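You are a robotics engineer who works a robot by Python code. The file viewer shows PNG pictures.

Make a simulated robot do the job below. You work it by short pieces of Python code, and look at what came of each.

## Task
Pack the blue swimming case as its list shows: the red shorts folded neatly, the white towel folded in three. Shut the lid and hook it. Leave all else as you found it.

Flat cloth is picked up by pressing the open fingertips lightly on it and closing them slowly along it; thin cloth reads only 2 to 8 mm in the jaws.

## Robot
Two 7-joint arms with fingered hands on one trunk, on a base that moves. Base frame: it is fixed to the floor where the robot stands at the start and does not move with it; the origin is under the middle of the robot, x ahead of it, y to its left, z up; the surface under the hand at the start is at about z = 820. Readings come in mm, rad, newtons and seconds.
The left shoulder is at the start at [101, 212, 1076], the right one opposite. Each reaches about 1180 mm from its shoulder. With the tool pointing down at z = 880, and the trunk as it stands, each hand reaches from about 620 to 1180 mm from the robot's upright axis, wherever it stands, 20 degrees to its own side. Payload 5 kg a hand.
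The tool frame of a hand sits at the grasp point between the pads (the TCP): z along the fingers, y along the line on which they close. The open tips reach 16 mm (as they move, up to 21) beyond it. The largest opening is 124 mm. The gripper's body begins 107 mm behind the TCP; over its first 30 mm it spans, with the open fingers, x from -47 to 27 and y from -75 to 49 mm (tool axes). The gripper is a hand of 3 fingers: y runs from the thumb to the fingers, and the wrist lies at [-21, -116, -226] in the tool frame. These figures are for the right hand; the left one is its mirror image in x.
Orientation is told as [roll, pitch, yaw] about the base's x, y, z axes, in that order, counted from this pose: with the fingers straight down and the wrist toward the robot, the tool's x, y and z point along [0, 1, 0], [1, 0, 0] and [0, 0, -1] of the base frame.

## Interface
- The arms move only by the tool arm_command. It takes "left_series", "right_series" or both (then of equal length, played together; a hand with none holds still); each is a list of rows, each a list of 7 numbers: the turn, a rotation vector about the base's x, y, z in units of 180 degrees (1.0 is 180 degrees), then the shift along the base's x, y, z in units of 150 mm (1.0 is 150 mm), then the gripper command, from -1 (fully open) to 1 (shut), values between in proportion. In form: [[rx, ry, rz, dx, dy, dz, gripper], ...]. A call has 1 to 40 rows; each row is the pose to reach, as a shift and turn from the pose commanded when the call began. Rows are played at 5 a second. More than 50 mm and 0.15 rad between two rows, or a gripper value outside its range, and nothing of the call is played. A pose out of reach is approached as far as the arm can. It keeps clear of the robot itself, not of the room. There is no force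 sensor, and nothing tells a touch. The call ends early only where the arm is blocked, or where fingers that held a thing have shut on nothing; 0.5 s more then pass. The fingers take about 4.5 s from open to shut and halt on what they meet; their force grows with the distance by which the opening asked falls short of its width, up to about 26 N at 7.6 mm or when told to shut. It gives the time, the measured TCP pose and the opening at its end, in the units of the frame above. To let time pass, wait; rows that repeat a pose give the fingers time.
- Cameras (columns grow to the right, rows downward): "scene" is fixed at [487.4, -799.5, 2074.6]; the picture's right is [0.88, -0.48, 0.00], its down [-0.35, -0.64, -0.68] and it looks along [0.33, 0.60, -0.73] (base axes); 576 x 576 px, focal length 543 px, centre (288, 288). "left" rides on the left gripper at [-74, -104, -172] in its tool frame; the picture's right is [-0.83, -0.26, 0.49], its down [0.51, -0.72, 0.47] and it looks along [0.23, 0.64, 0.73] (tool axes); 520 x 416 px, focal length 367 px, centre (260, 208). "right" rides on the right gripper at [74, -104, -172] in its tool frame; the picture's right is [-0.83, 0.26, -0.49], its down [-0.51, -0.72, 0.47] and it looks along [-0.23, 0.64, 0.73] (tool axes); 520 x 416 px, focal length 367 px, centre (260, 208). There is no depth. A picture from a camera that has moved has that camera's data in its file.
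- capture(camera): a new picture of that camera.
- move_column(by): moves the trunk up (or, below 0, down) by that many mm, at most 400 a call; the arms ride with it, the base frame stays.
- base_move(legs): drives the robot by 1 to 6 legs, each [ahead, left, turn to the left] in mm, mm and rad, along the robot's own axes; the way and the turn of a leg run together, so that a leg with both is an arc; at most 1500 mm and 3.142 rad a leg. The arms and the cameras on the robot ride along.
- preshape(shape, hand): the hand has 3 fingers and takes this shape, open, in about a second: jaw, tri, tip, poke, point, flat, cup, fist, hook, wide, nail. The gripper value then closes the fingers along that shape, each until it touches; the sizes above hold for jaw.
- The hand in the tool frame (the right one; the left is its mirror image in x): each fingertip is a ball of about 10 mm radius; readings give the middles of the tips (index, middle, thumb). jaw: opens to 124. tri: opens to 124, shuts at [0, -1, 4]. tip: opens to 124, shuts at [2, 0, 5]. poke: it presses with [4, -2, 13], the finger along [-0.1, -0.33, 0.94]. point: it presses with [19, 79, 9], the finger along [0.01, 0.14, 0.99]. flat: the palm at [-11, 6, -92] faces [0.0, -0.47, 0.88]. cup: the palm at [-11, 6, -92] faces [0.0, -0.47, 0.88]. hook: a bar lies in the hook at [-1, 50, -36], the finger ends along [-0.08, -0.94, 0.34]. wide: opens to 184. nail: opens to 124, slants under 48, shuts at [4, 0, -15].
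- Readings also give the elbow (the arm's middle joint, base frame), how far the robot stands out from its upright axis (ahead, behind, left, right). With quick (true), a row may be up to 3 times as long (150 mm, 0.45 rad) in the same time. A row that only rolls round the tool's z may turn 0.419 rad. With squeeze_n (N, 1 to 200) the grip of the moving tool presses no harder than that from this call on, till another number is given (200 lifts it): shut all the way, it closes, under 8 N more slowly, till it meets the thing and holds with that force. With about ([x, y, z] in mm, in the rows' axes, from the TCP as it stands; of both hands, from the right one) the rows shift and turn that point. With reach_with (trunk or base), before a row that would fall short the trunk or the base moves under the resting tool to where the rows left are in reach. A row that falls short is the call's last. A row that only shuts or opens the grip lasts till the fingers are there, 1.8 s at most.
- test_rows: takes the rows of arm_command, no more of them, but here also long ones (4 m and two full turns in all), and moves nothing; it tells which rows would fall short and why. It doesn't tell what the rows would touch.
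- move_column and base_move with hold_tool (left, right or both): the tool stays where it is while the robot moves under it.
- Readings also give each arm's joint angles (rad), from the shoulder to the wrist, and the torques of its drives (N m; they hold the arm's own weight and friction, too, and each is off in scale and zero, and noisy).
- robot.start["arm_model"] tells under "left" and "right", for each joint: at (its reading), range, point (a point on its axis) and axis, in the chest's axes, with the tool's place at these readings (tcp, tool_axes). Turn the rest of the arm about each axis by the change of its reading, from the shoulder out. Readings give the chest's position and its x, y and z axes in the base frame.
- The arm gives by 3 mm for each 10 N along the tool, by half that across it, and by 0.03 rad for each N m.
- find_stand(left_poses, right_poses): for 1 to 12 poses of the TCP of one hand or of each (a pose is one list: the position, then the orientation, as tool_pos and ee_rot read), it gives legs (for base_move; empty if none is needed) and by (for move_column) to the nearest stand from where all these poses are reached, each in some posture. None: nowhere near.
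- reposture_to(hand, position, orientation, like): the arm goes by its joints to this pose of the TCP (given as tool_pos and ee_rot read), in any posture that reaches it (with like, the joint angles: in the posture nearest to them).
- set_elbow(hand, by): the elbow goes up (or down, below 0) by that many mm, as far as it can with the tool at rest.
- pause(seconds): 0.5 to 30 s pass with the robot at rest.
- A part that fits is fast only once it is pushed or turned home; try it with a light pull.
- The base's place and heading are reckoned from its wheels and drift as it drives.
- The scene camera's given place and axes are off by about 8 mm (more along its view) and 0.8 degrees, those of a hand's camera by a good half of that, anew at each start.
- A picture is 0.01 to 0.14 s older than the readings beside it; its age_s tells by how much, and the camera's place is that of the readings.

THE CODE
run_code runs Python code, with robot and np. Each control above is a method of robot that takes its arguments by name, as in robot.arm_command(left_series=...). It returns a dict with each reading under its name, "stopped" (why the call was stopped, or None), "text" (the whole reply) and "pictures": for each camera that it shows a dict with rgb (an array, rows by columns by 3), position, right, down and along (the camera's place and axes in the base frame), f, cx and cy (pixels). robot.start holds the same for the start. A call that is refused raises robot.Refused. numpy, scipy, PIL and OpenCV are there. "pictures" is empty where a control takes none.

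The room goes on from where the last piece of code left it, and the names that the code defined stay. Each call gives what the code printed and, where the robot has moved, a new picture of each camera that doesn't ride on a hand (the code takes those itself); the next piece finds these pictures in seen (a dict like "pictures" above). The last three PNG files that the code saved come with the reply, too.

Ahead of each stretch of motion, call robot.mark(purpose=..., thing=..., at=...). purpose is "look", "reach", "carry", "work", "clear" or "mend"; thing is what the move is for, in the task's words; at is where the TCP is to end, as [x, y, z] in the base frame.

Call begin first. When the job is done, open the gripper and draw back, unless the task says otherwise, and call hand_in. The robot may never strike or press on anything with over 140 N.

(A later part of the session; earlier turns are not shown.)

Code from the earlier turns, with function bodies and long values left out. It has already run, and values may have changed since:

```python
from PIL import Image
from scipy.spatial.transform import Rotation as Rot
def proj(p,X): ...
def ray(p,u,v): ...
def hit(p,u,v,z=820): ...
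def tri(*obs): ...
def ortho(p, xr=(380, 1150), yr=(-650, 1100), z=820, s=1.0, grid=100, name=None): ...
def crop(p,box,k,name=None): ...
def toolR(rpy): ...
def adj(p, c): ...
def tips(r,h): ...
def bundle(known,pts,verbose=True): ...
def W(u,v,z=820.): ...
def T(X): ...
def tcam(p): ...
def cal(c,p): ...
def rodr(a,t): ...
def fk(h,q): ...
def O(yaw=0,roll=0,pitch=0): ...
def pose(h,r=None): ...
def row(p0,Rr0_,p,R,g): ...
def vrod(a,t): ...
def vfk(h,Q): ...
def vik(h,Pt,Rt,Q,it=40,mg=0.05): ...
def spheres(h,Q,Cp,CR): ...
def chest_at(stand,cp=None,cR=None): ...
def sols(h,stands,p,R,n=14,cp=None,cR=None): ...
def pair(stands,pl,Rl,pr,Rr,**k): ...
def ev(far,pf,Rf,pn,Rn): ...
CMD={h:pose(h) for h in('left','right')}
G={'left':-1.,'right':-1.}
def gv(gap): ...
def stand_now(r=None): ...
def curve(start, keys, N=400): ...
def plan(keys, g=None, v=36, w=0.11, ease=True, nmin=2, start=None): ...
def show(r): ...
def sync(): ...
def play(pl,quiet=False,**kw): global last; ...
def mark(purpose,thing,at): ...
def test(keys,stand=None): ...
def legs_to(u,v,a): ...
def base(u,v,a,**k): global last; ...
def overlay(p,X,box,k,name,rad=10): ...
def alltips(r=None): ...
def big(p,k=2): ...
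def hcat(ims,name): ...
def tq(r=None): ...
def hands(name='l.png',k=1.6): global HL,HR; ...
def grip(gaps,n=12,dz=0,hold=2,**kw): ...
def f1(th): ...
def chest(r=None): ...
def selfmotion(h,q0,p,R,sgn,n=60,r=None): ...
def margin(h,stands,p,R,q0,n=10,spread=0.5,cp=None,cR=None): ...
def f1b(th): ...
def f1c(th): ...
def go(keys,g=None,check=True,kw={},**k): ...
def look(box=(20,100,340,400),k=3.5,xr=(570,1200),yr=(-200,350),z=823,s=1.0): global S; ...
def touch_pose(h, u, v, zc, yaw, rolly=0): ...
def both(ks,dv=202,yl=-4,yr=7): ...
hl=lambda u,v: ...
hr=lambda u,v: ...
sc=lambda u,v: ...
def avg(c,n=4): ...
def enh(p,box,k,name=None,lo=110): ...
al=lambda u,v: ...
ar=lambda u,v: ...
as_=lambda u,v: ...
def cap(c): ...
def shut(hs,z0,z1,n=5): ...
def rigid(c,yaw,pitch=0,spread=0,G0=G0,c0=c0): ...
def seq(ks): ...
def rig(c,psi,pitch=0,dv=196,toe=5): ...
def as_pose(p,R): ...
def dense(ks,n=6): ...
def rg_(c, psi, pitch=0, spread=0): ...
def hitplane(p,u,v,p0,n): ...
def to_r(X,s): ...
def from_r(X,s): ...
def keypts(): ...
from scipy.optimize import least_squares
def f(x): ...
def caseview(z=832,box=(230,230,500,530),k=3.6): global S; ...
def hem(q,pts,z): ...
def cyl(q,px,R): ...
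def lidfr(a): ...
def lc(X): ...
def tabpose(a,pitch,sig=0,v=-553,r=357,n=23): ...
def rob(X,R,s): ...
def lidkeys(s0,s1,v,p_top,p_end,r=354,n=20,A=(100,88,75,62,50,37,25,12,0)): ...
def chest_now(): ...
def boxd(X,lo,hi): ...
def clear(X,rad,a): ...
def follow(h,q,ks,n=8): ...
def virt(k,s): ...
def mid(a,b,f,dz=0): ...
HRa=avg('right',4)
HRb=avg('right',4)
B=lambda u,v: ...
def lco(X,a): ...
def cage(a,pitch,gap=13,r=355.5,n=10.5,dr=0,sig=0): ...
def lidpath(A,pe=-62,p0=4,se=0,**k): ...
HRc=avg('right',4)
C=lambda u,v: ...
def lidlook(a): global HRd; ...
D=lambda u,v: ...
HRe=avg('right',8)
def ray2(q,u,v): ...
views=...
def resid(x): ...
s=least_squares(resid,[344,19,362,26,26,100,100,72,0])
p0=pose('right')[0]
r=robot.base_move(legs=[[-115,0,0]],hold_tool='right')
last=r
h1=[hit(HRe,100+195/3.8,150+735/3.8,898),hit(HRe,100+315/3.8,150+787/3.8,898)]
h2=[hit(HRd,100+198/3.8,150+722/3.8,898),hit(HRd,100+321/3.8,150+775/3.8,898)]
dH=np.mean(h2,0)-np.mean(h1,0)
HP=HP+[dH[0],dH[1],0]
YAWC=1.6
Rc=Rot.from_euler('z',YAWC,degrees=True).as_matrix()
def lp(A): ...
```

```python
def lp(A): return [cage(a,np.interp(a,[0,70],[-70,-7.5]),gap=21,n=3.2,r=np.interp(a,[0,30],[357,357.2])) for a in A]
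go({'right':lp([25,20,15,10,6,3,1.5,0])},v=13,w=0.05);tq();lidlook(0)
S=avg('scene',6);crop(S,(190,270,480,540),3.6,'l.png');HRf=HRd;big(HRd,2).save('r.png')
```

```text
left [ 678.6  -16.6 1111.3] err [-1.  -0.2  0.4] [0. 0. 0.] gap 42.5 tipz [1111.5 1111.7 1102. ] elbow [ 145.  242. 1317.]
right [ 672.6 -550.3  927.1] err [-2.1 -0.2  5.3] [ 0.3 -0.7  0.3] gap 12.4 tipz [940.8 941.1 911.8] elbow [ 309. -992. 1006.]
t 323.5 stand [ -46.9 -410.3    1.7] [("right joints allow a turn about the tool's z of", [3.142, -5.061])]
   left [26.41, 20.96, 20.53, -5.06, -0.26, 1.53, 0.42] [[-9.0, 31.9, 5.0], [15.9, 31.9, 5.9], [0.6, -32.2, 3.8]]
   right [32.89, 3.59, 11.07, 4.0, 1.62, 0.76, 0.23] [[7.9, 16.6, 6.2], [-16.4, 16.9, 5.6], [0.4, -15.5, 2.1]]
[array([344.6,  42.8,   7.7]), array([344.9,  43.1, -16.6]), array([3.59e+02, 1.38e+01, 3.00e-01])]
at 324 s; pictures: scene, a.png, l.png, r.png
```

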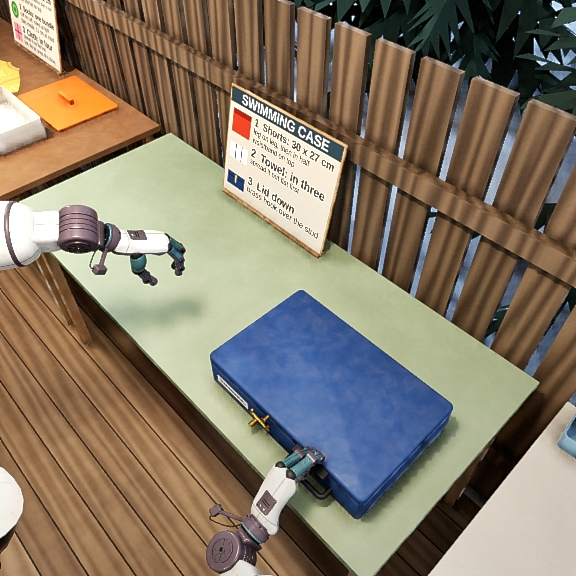

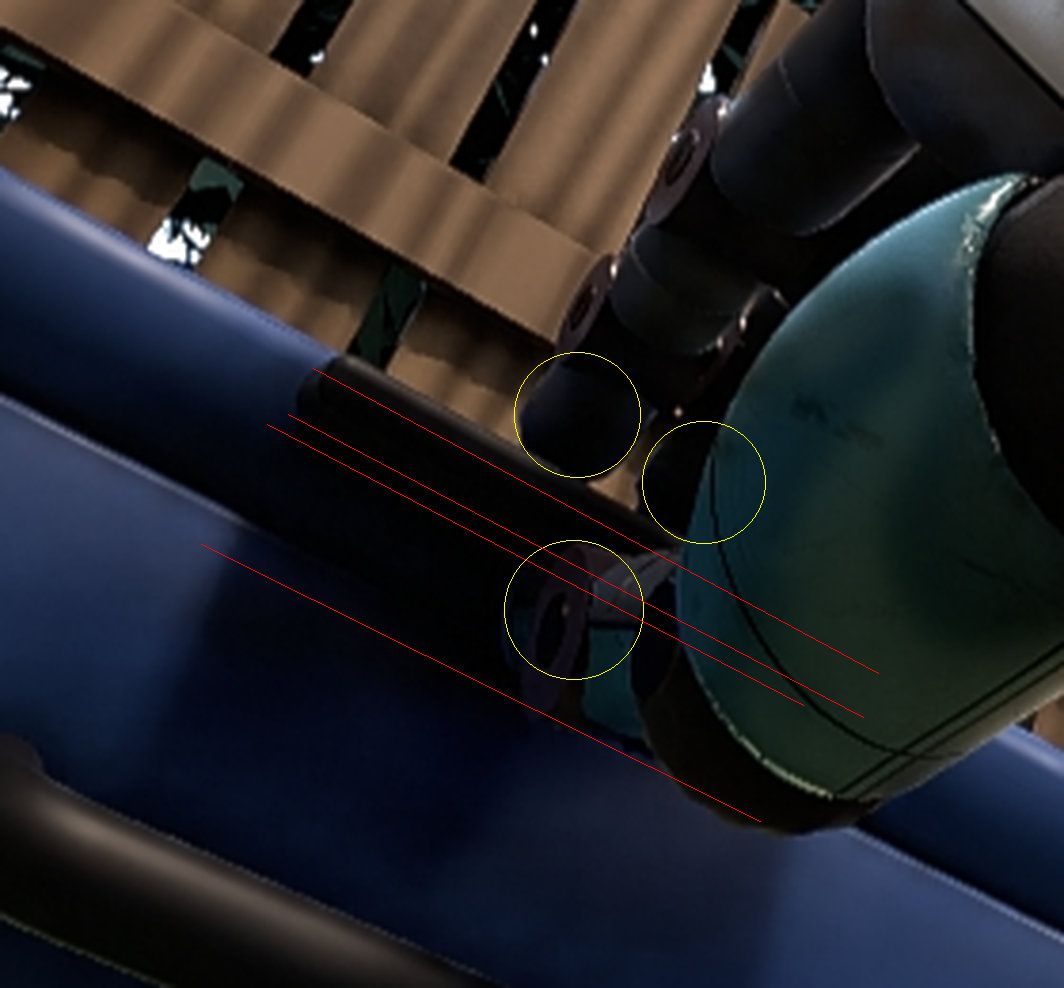

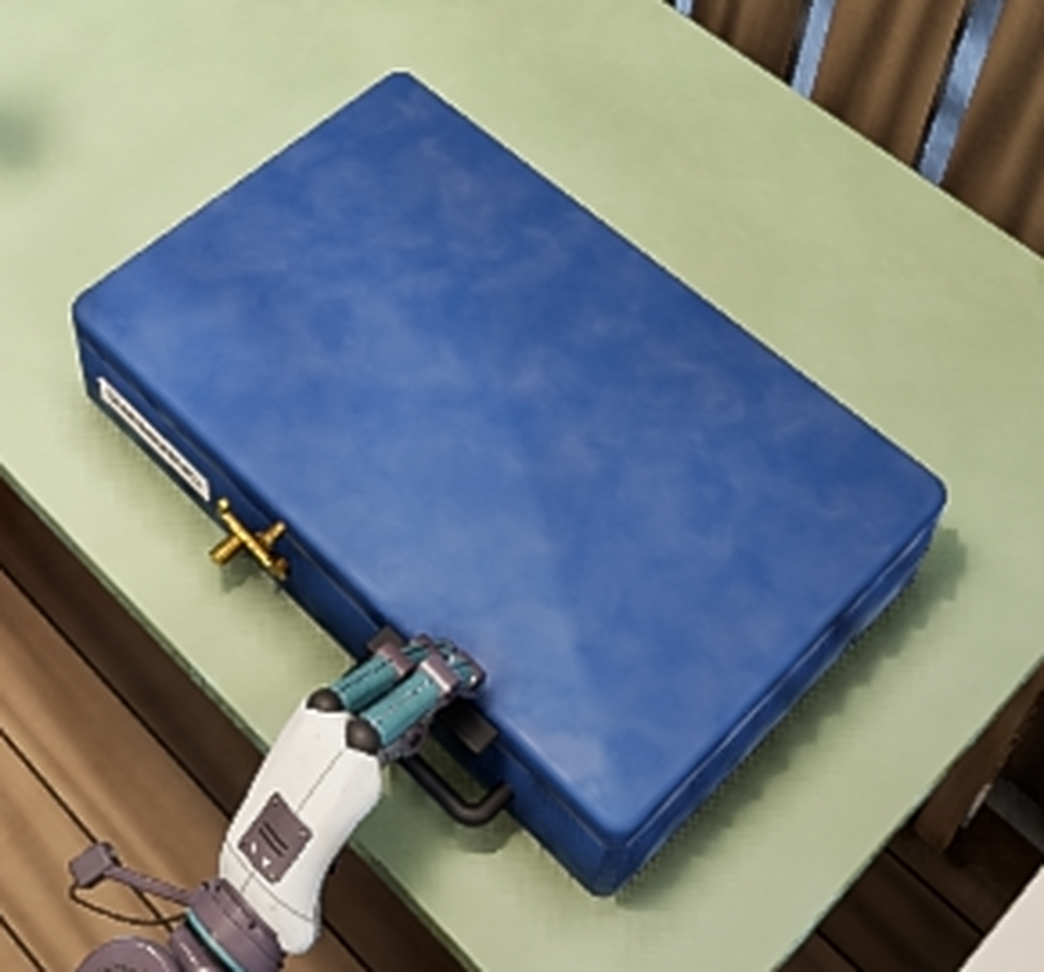

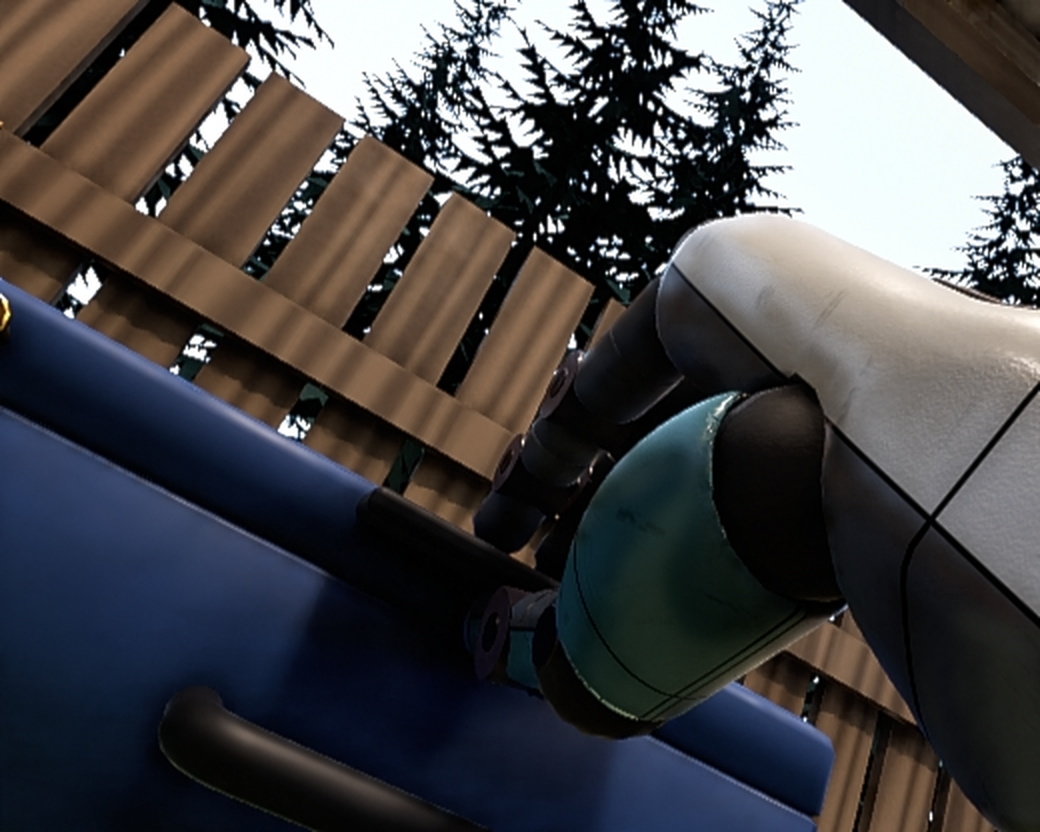

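```python
S=avg('scene',12);crop(S,(240,400,285,445),20,'a.png')
ex=np.array([1.,0,0])
def knobR(phi,t=45):
    p,t=np.radians(phi),np.radians(t);y=np.array([0,-np.sin(p),np.cos(p)]);z=np.cos(t)*ex+np.sin(t)*np.array([0,-np.cos(p),-np.sin(p)])
    return Rc@np.stack([np.cross(y,z),y,z],1)
for t in(35,45,55):
    ks=[(np.array([600,-325,915.]),knobR(50,t)),(np.array([652,-370,875.]),knobR(50,t)),(np.array([652,-385,895.]),knobR(70,t)),(np.array([652,-402,905.]),knobR(90,t))]
    print(t,test({'left':ks})[0][:250])
Cp,CR=chest_now();qL=np.array(last['left_joint angles'])
for q,ok in follow('left',qL,[(k[0],knobR(p,45)) for k,p in zip(ks,(50,50,70,90))]):
    X,rad=spheres('left',q[None],Cp,CR);print(ok,q.round(2),'elbow',X[0,3].round(0),'wrist',X[0,9].round(0),clear(X[0,:12],rad[:12],0),'cam',X[0,15].round(0))
```

```text
35 every row is in reach
45 every row is in reach
55 left hand would fall short: row 1 (row 1: joint 1 at its end (1 is at the shoulder); short by 39.0 mm and 0.14 rad; another posture of the arm reaches the last pose; with reach_with the robot looks for a place from which the rows are in reach)
True [-1.12  1.98  1.26  2.27 -1.23 -0.31  1.94] elbow [ 240.  237. 1113.] wrist [ 451. -128.  976.] [125.0, 135.0, 128.0] cam [ 424. -206.  903.]
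True [-1.12  2.16  1.2   2.11 -1.23 -0.39  1.96] elbow [ 314.  192. 1102.] wrist [ 502. -173.  934.] [72.0, 71.0, 69.0] cam [ 475. -251.  861.]
True [-0.63  2.37  0.8   2.19 -0.55 -0.43  1.44] elbow [ 372.  129. 1258.] wrist [ 503. -221. 1019.] [111.0, 89.0, 78.0] cam [ 475. -268.  925.]
False [-0.45  2.54  0.74  2.19  0.17 -0.47  0.85] elbow [ 388.   67. 1342.] wrist [ 508. -272. 1082.] [136.0, 99.0, 84.0] cam [ 479. -288.  977.]
at 324 s; pictures: scene, a.png
```

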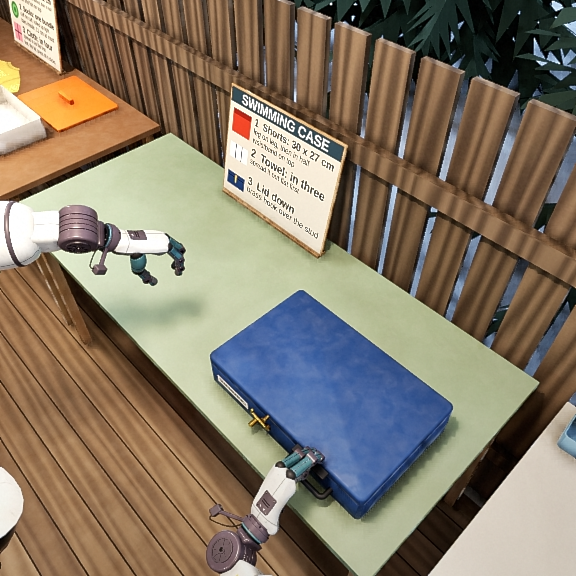

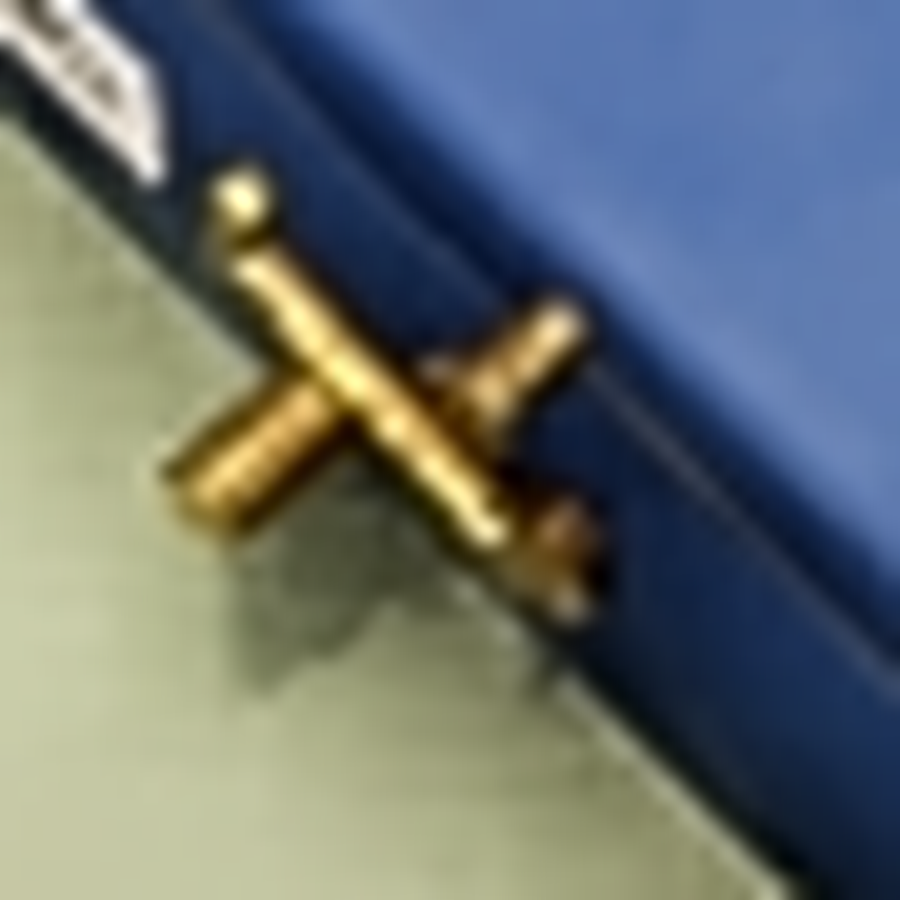

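```python
P=lambda u,v:(S,240+u/20,400+v/20)
for nm,px,u in[('pivot cap',(530,565),670),('knob root',(335,400),670),('knob end',(200,500),648),('stud head',(465,400),668),('stud root',(565,320),684),('tip',(238,200),674),('elbow',(240,265),672)]:
    print(nm,hitplane(*P(*px),[u,0,0],ex).round(0))
print('stud (right cam)',hitplane(HRf,0,157,[668,0,0],ex).round(0))
mark('reach','brass hook',(652,-372,878))
r=robot.preshape(shape='tip',hand='left');last=r;print(r['left_fingertips'],r['left_finger_gap'],r['left_shape']);show(r)
```

```text
pivot cap [ 670. -408.  868.]
knob root [ 670. -372.  860.]
knob end [ 648. -372.  863.]
stud head [ 668. -400.  901.]
stud root [ 684. -401.  900.]
tip [ 674. -350.  876.]
elbow [ 672. -352.  865.]
stud (right cam) [ 668. -406.  922.]
[[0.0, 70.6, 3.5], [12.2, -5.1, -54.4], [-0.1, -70.7, 2.8]] 119.3 tip
left [ 678.6  -16.3 1111.3] err [-1.   0.1  0.4] [0. 0. 0.] gap 119.3 tipz [1120.1 1164.5 1096.3] elbow [ 144.  242. 1317.]
right [ 672.6 -550.2  927. ] err [-2.1 -0.1  5.2] [ 0.2 -0.6  0.2] gap 12.4 tipz [940.6 941.  911.7] elbow [ 309. -992. 1006.]
t 324.4 stand [ -46.9 -410.3    1.7] []
at 324 s; pictures: scene
```

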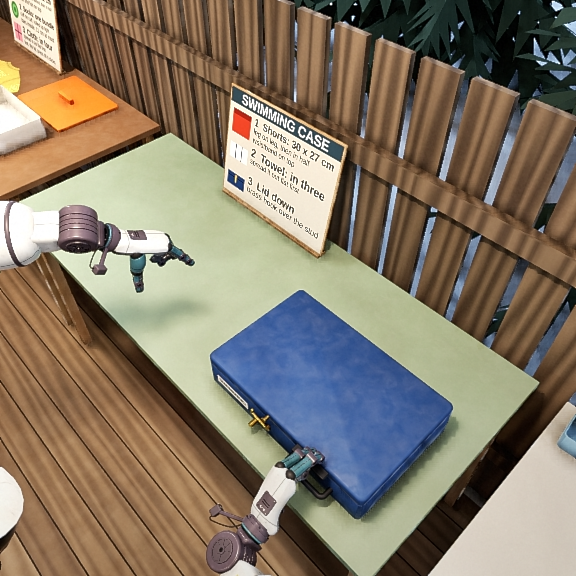

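```python
G['left']=-1.
Rk=knobR(58,42);K0=np.array([652,-375,875.]);pre=K0-Rk[:,2]*65;far=K0-Rk[:,2]*150+[10,10,10];print(pre,far)
m=mid(CMD['left'],(far,Rk),0.5,10)
go({'left':[m,(far,Rk)]},g={'left':[gv(85),gv(50)]},v=34,w=0.12)
L1=avg('left',4)
go({'left':[(pre,Rk)]},g={'left':[gv(36)]},v=22)
L2=avg('left',4);hcat([big(L1,1.8),big(L2,1.8)],'l.png');print(last['left_joint angles'],last['left_fingertips'])
```

```text
[ 603.07088052 -353.30968656  911.88457089] [ 549.08664736 -314.94543053  970.11824052]
left [ 550.5 -314.7  970.4] err [1.4 0.3 0.3] [-0.2 -0.1  0.1] gap 49.6 tipz [ 985.6 1007.9  950.5] elbow [ 207.  254. 1163.]
right [ 672.5 -550.1  926.7] err [-2.2 -0.   4.9] [ 0.2 -0.7  0.1] gap 12.4 tipz [940.3 940.7 911.4] elbow [ 310. -992. 1005.]
t 328.2 stand [ -46.9 -410.3    1.7] [("left joints allow a turn about the tool's z of", [3.316, -0.349])]
left [ 604.1 -353.1  911.8] err [ 1.   0.3 -0.1] [-0.2 -0.1  0.1] gap 36.9 tipz [923.3 950.3 895.5] elbow [ 293.  210. 1156.]
right [ 672.5 -550.1  926.7] err [-2.2 -0.   4.9] [ 0.2 -0.7  0.2] gap 12.4 tipz [940.3 940.7 911.4] elbow [ 311. -992. 1006.]
t 330.1 stand [ -46.9 -410.3    1.7] [("left joints allow a turn about the tool's z of", [3.84, -2.269])]
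[-0.911, 2.098, 1.044, 2.302, -0.799, -0.426, 1.494] [[-1.3, 28.9, 5.5], [12.8, -4.1, -57.8], [0.7, -27.8, 3.4]]
at 330 s; pictures: scene, l.png
```

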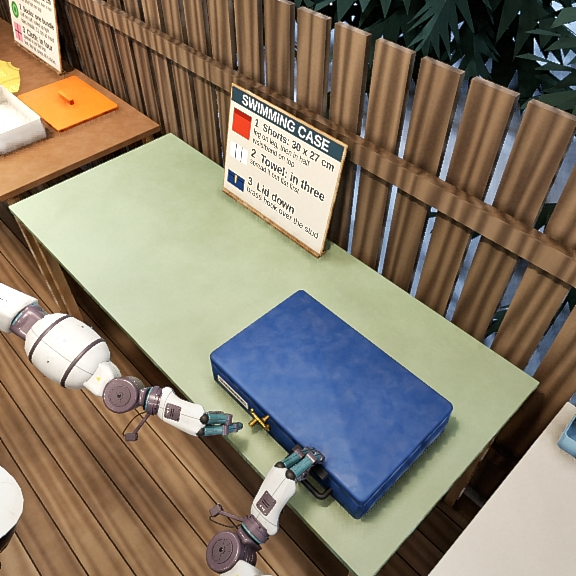

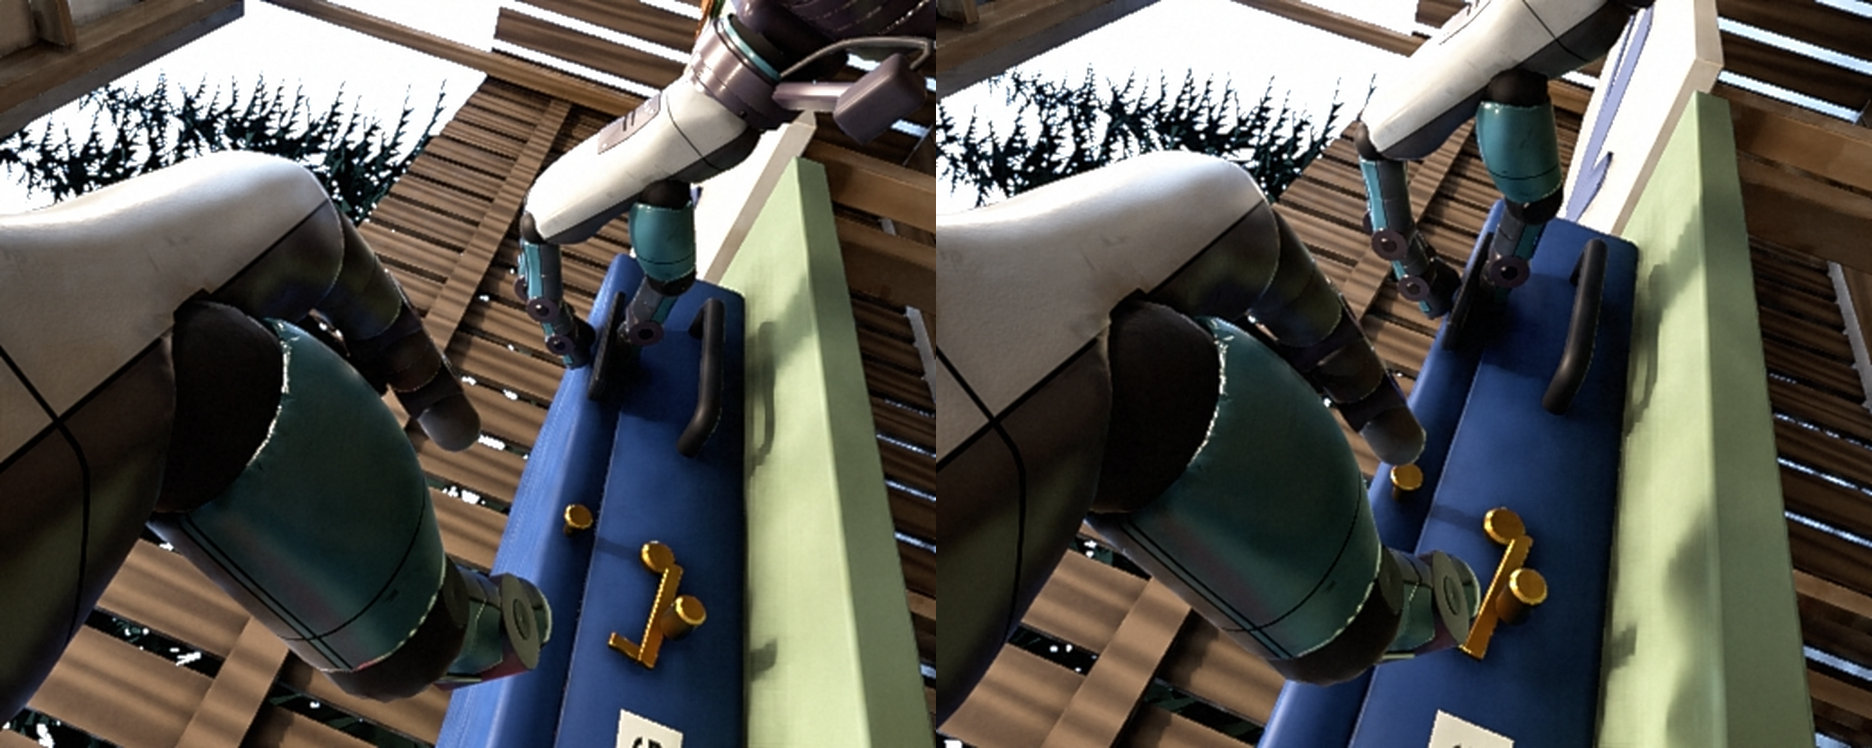

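```python
hcat([crop(L1,(300,265,410,385),8),crop(L2,(245,248,355,368),8)],'a.png')
```

```text
at 330 s; pictures: a.png
```

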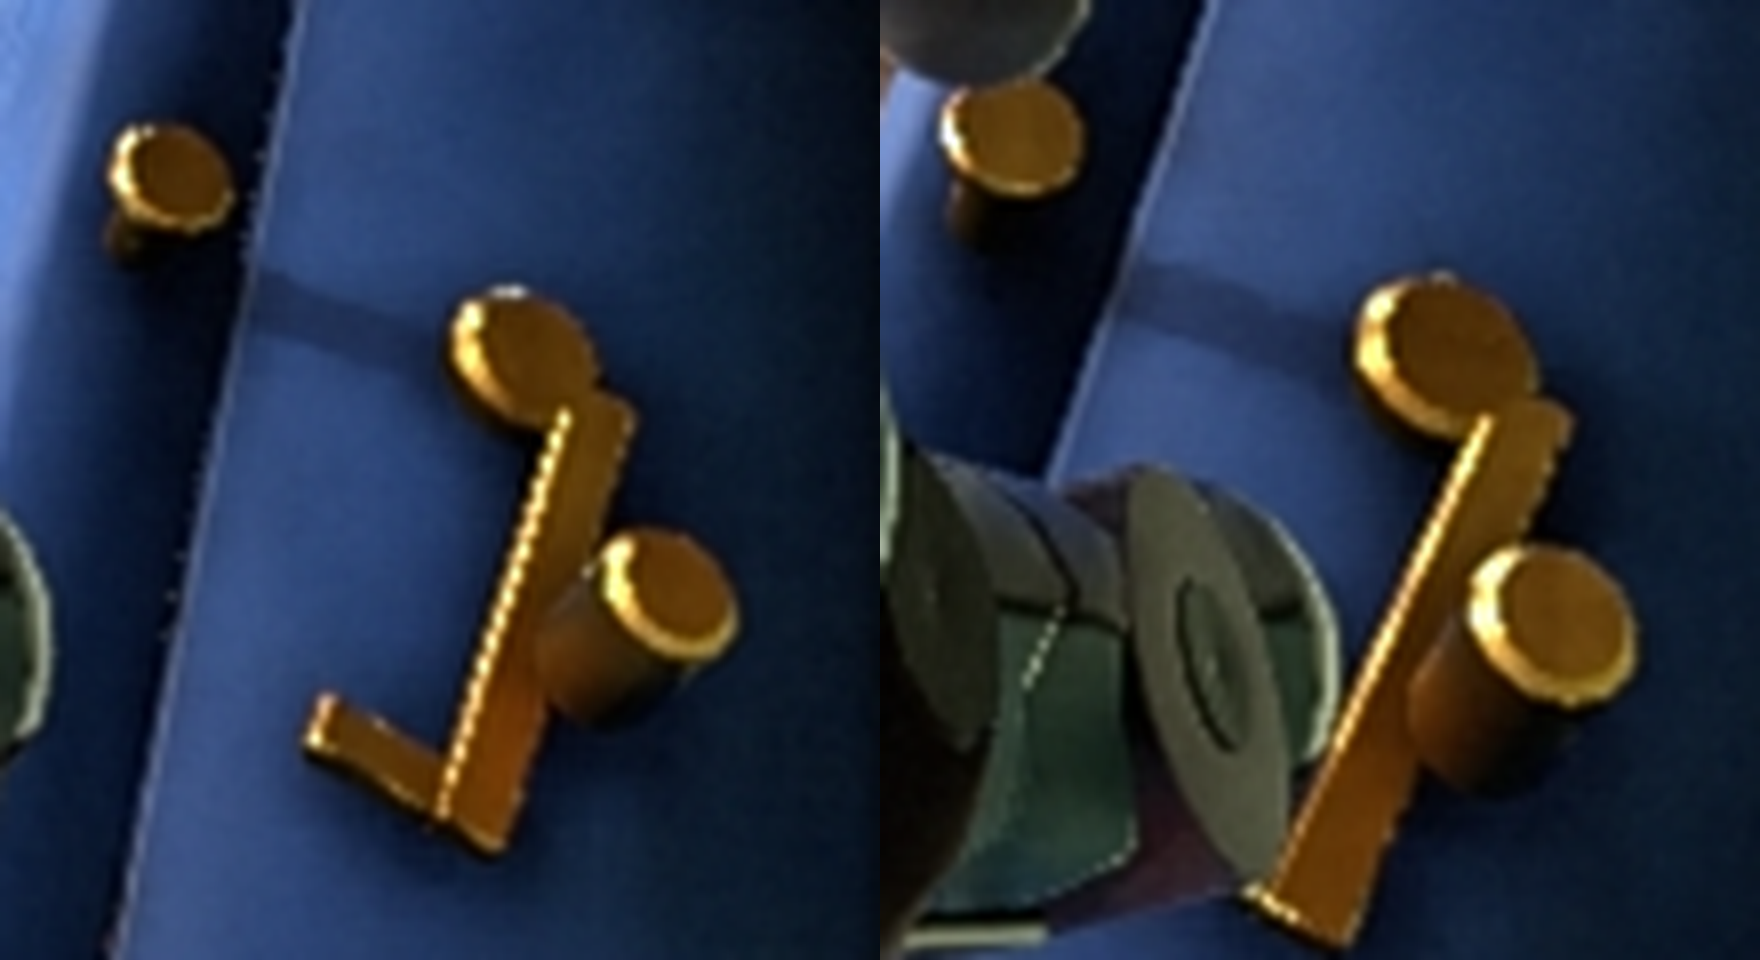

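```python
A1=lambda u,v:(L1,300+u/8,265+v/8);A2=lambda u,v:(L2,245+(u-880)/8,248+v/8)
F={}
for nm,a,b in[('stud',(176,174),(1016,133)),('pivot',(533,352),(1452,348)),('knob end',(674,590),(1560,618)),('arm out low',(500,853),(1347,945)),('arm in low',(632,408),(1570,412)),('arm in up',(567,405),(1490,412))]:
    F[nm],r=tri(A1(*a),A2(*b));print(nm,F[nm].round(1),r)
ua=np.mean([F['pivot'][0],F['arm out low'][0],F['arm in low'][0]]);print(ua)
for nm,a in[('tip end out',(305,745)),('tip end in',(328,693)),('tip in corner',(447,765)),('elbow out up',(440,822)),('knob root',(590,668)),('knob edges',(600,575)),('k2',(738,620))]:
    print(nm,hitplane(*A1(*a),[ua,0,0],ex).round(1))
print('knob dia',np.linalg.norm(hitplane(*A2(1470,600),F['knob end'],ex)-hitplane(*A2(1638,650),F['knob end'],ex)))
print('with scene: stud',tri(A1(176,174),A2(1016,133),(HRf,-3,157)))
print(L1['position'],L2['position'])
```

```text
stud [ 658.3 -399.5  912.7] [0.3 0.3]
pivot [ 665.1 -398.   866.7] [0.4 0.4]
knob end [ 643.8 -362.   857.1] [0.6 0.6]
arm out low [ 668.7 -340.8  863.8] [0.7 0.7]
arm in low [ 665.2 -395.6  854.5] [0.6 0.6]
arm in up [ 666.7 -393.7  861.6] [0.4 0.4]
666.3345741391955
tip end out [ 666.3 -342.5  886. ]
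tip end in [ 666.3 -348.9  884.4]
tip in corner [ 666.3 -346.   871. ]
elbow out up [ 666.3 -339.8  871.1]
knob root [ 666.3 -362.3  856.7]
knob edges [ 666.3 -373.5  856.4]
k2 [ 666.3 -374.2  840.7]
knob dia 14.225285889527424
with scene: stud (array([ 664.5984786 , -404.78506562,  914.88151835]), array([3.5, 2.1, 5.6]))
[ 373.59938967 -197.05687555  966.35890669] [ 427.44211836 -235.51119387  908.05706585]
at 330 s; pictures: none, as the robot has not moved
```

```python
PIV=np.array([650.,-398,867.]);KN=np.array([650.,-362,857.])
Rk=knobR(58,42);tc=np.array([-0.3,0.5,4.5])
def pinch_at(c,R): return (np.array(c,float)-R@tc,R)
k=pinch_at(KN,Rk);print(k[0])
go({'left':[(k[0]-Rk[:,2]*24,Rk)]},g={'left':[gv(32)]},v=14)
def hooklook():
    global L3,S
    L3=avg('left',4);S=avg('scene',10);tp=T(tips(last,'left'))[[0,2]];print(tp.round(1))
    hcat([overlay(L3,tp,(200,200,380,380),5,None),overlay(S,tp,(228,395,288,455),15,None)],'a.png')
hooklook()
```

```text
[ 646.79812217 -359.95080326  859.47765435]
left [ 629.8 -351.5  873. ] err [ 1.   0.4 -0.1] [-0.2 -0.2  0. ] gap 32.9 tipz [882.2 911.5 856.1] elbow [ 320.  192. 1159.]
right [ 672.5 -550.1  926.7] err [-2.2 -0.   4.9] [ 0.2 -0.7  0.2] gap 12.4 tipz [940.3 940.7 911.4] elbow [ 310. -992. 1005.]
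t 331.6 stand [ -46.9 -410.3    1.7] [("left joints allow a turn about the tool's z of", [3.665, -2.269])]
[[ 632.  -375.4  882.2]
 [ 631.6 -329.1  856.1]]
at 332 s; pictures: scene, a.png
```

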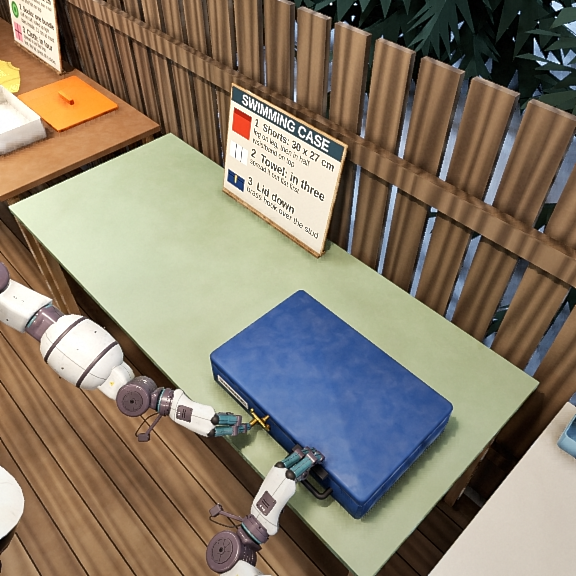

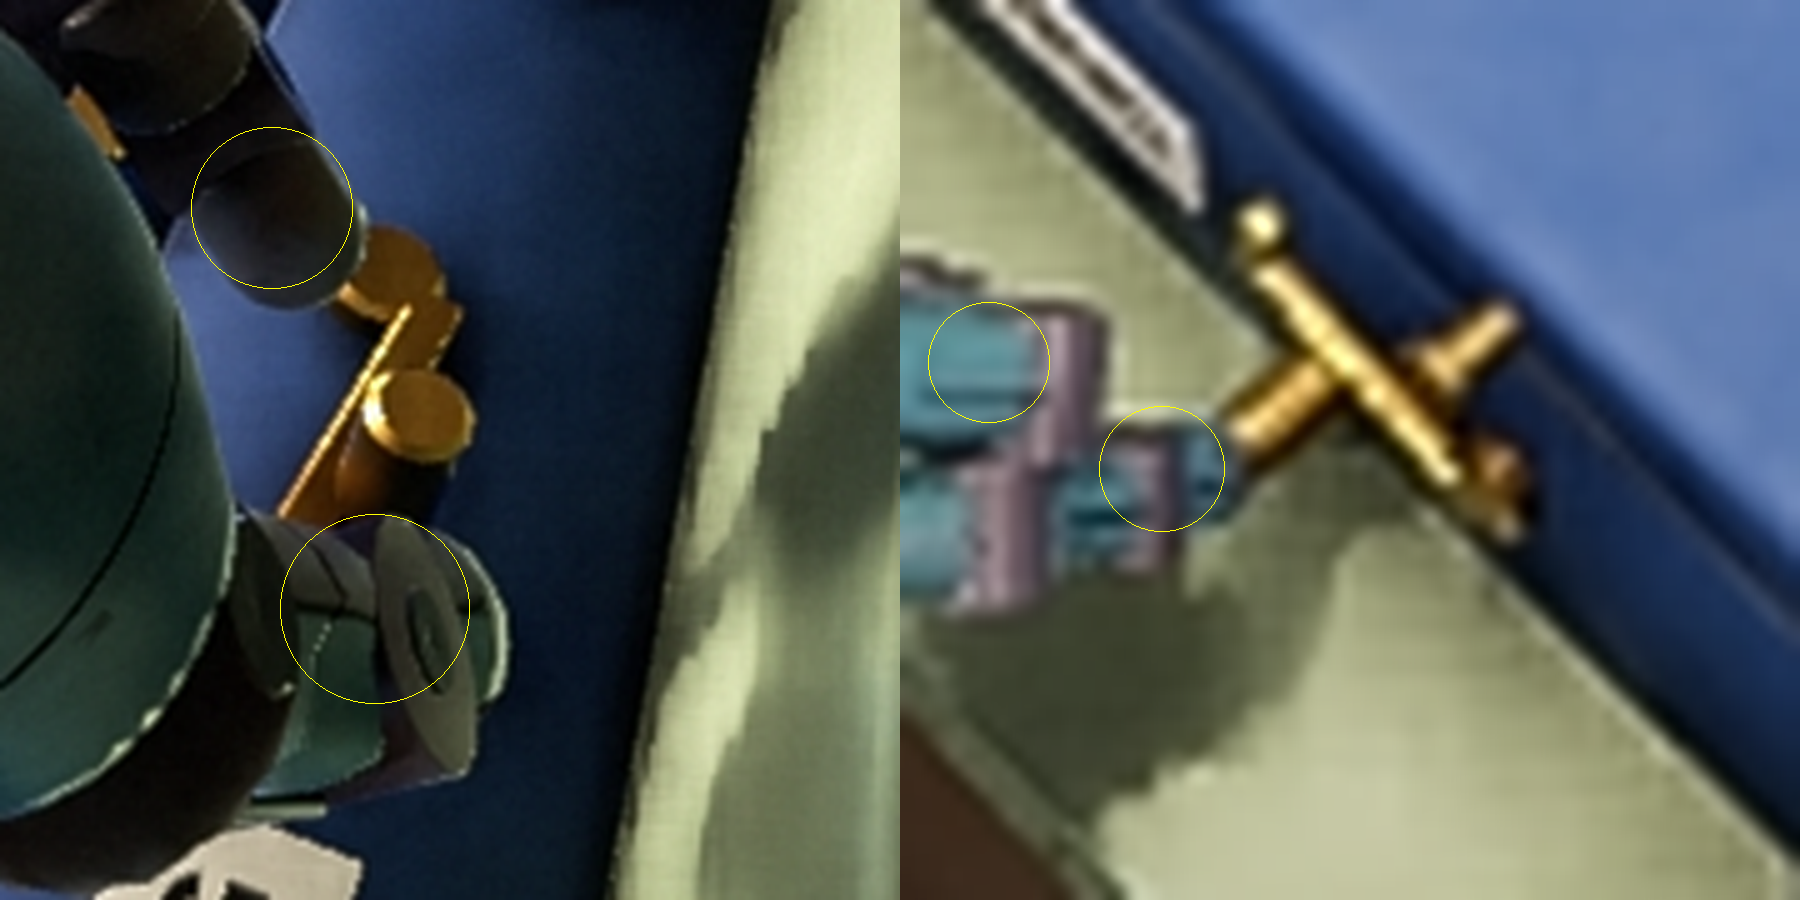

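```python
cl_=lambda o:(o[0],o[1]-5,o[2]-3.8);cs_=lambda u,v:(S,u-1.2,v-1.0)
A3=lambda u,v:(L3,200+u/5,200+v/5)
def shiftcam(q,du,dv,dist=215):
    q=dict(q);q['position']=q['position']-(q['right']*du+q['down']*dv)*dist/q['f'];return q
for mode in('rot','shift'):
    cv=(lambda o:cl_(o)) if mode=='rot' else (lambda o:(shiftcam(o[0],5,3.8),o[1],o[2]))
    print(mode)
    print(' knob',tri(cv(A1(674,590)),cv(A2(1560,618)),cv(A3(422,413))),tri(cv(A2(1560,618)),cv(A3(422,413)),cs_(249.8,425.2)))
    print(' pivot',tri(cv(A1(533,352)),cv(A2(1452,348)),cv(A3(397,270))),tri(cv(A2(1452,348)),cv(A3(397,270)),cs_(266.8,427.8)))
    print(' stud',tri(cv(A1(176,174)),cv(A2(1016,133))),tri(cv(A1(176,174)),cv(A2(1016,133)),cs_(263,420.2)))
```

```text
rot
 knob (array([ 647.308644  , -365.84979532,  859.97326297]), array([0.6, 0.2, 0.4])) (array([ 647.84420038, -366.48962498,  859.88490837]), array([0.1, 0.2, 0.1]))
 pivot (array([ 673.39353312, -406.06434238,  869.14742991]), array([0.6, 0.6, 0.9])) (array([ 670.60639346, -404.44354253,  869.38521908]), array([0.8, 0.8, 0.1]))
 stud (array([ 661.61415185, -403.82739397,  917.44762044]), array([0.1, 0.1])) (array([ 661.35564903, -403.72702362,  917.4227843 ]), array([0.2, 0.1, 0.2]))
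shift
 knob (array([ 644.14912187, -363.61720101,  860.04268711]), array([0.8, 0.5, 0.4])) (array([ 647.90541183, -366.36581056,  859.52720014]), array([0.2, 0.2, 0.1]))
 pivot (array([ 670.15050022, -403.16485656,  868.31505953]), array([0.8, 0.8, 0.9])) (array([ 670.83938649, -404.1184148 ,  868.34461505]), array([0.7, 0.7, 0.1]))
 stud (array([ 657.33849059, -400.1603828 ,  916.20746078]), array([0.3, 0.3])) (array([ 661.65929322, -403.19830331,  915.86666489]), array([0.5, 0.5, 0.1]))
at 332 s; pictures: none, as the robot has not moved
```

```python
PIV=np.array([653.5,-404.5,868.9]);KN=np.array([653.5,-366.3,859.7])
k=pinch_at(KN-[1,0.4,0],Rk)
go({'left':[(k[0]-Rk[:,2]*9,Rk),k]},v=9,kw=dict(quiet=True))
hooklook();Image.open('a.png').save('l.png')
print(last['left_fingertips'],last['left_joint torques'],pose('left')[0]-k[0])
```

```text
[[ 653.  -388.6  871.9]
 [ 652.6 -342.2  845.8]]
[[-2.7, 25.2, 4.5], [12.8, -4.1, -57.8], [-0.2, -27.9, 3.4]] [34.15, 3.63, 18.26, 1.98, -0.22, -0.46, 0.47] [1.48615892 0.02913702 0.52234565]
at 333 s; pictures: scene, a.png, l.png
```

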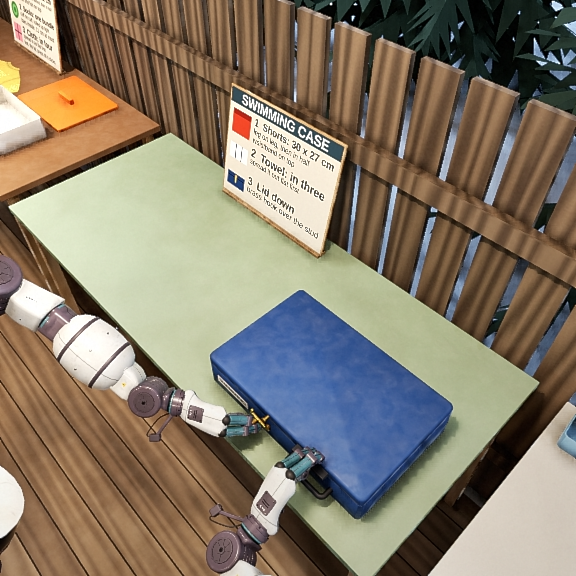

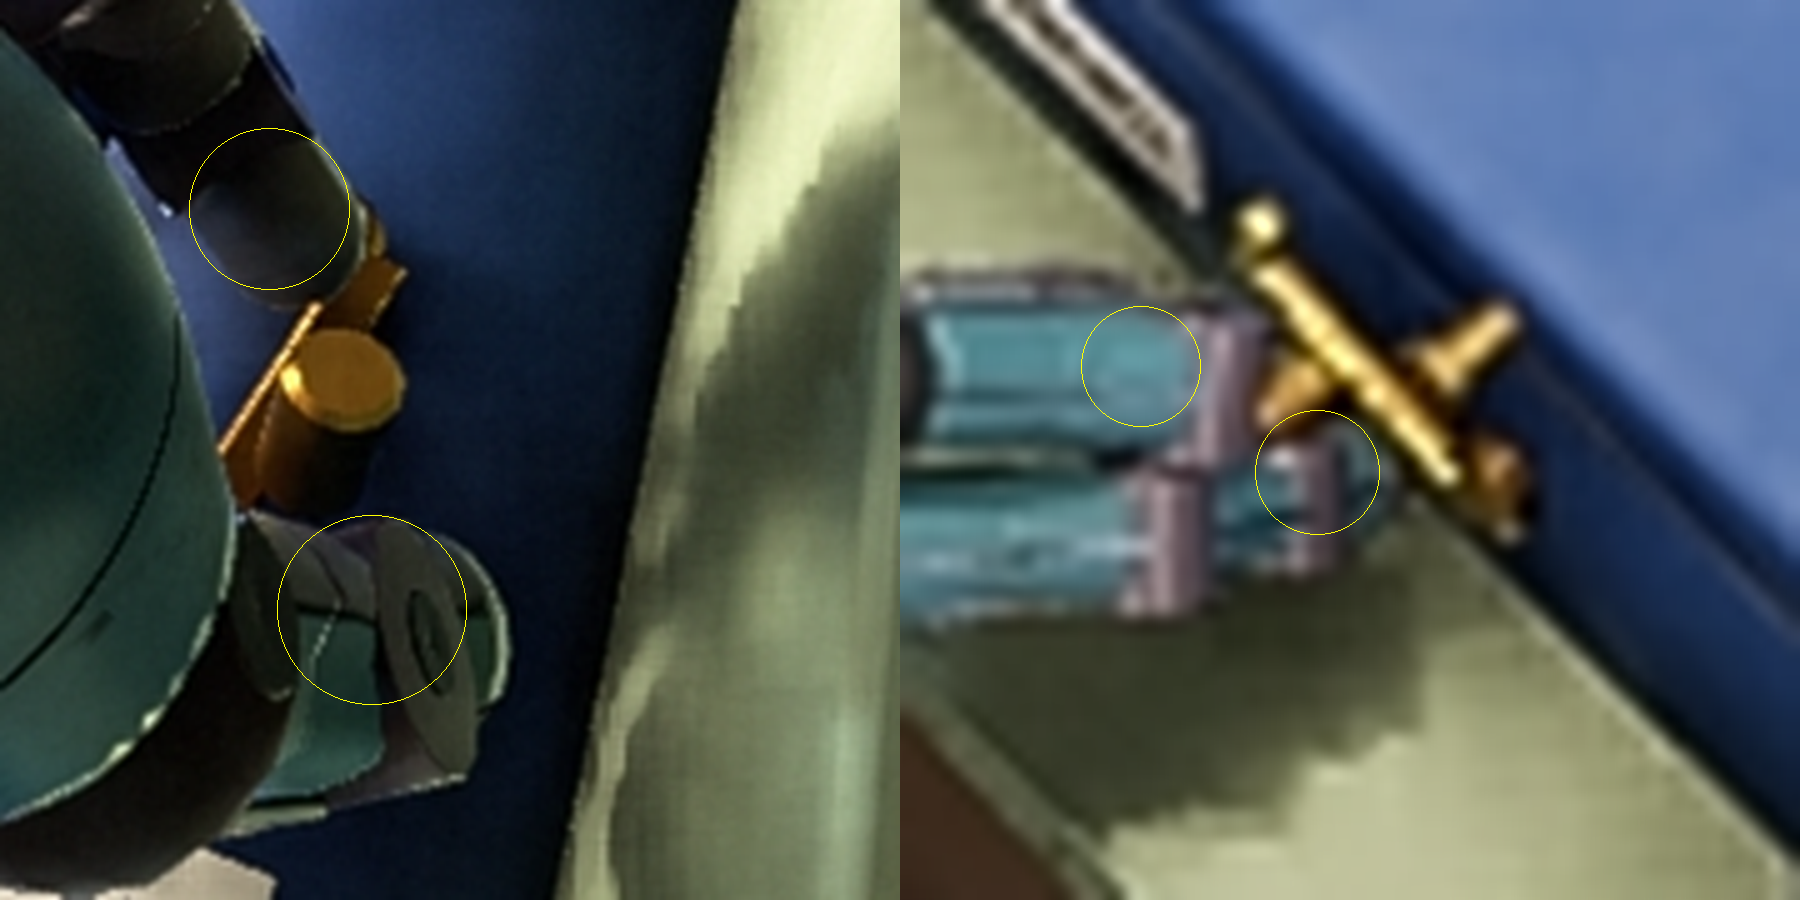

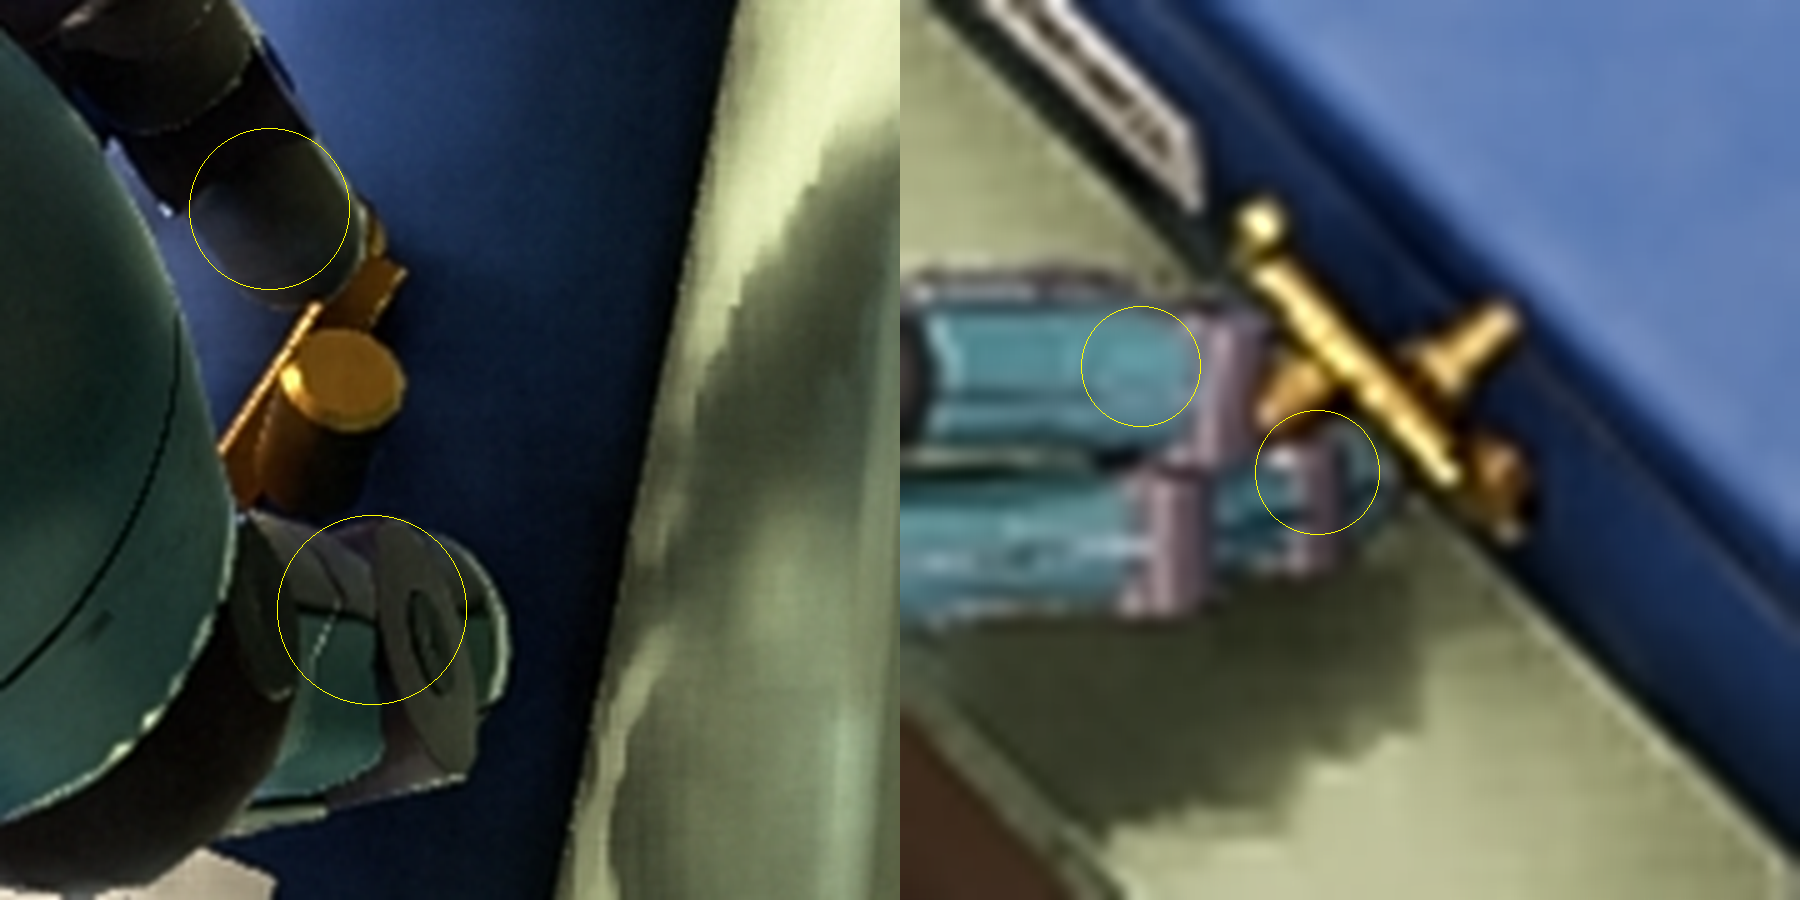

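```python
mark('work','brass hook',(650,-387,906))
p,R=CMD['left'];play({'left':[(p,R,g) for g in(0.7,1.0,1.0)]})
hooklook();print(last['left_fingertips'],last['left_joint torques'])
```

```text
left [ 648.9 -365.6  860.8] err [-0.4 -0.9 -1.4] [-0.1  0.1 -0.1] gap 14.6 tipz [863.6 903.4 854.6] elbow [ 344.  172. 1159.]
right [ 672.5 -550.1  926.7] err [-2.2 -0.   4.9] [ 0.2 -0.7  0.2] gap 12.4 tipz [940.3 940.7 911.4] elbow [ 310. -992. 1005.]
t 334.9 stand [ -47.  -410.3    1.7] [("left joints allow a turn about the tool's z of", [2.967, -2.094])]
[[ 649.4 -380.7  863.6]
 [ 650.6 -353.7  854.6]]
[[-4.1, 14.3, 3.9], [11.6, -5.0, -66.8], [2.1, -13.3, 0.8]] [37.72, 2.43, 21.39, 0.26, -0.64, -1.1, 0.4]
at 335 s; pictures: scene, a.png
```

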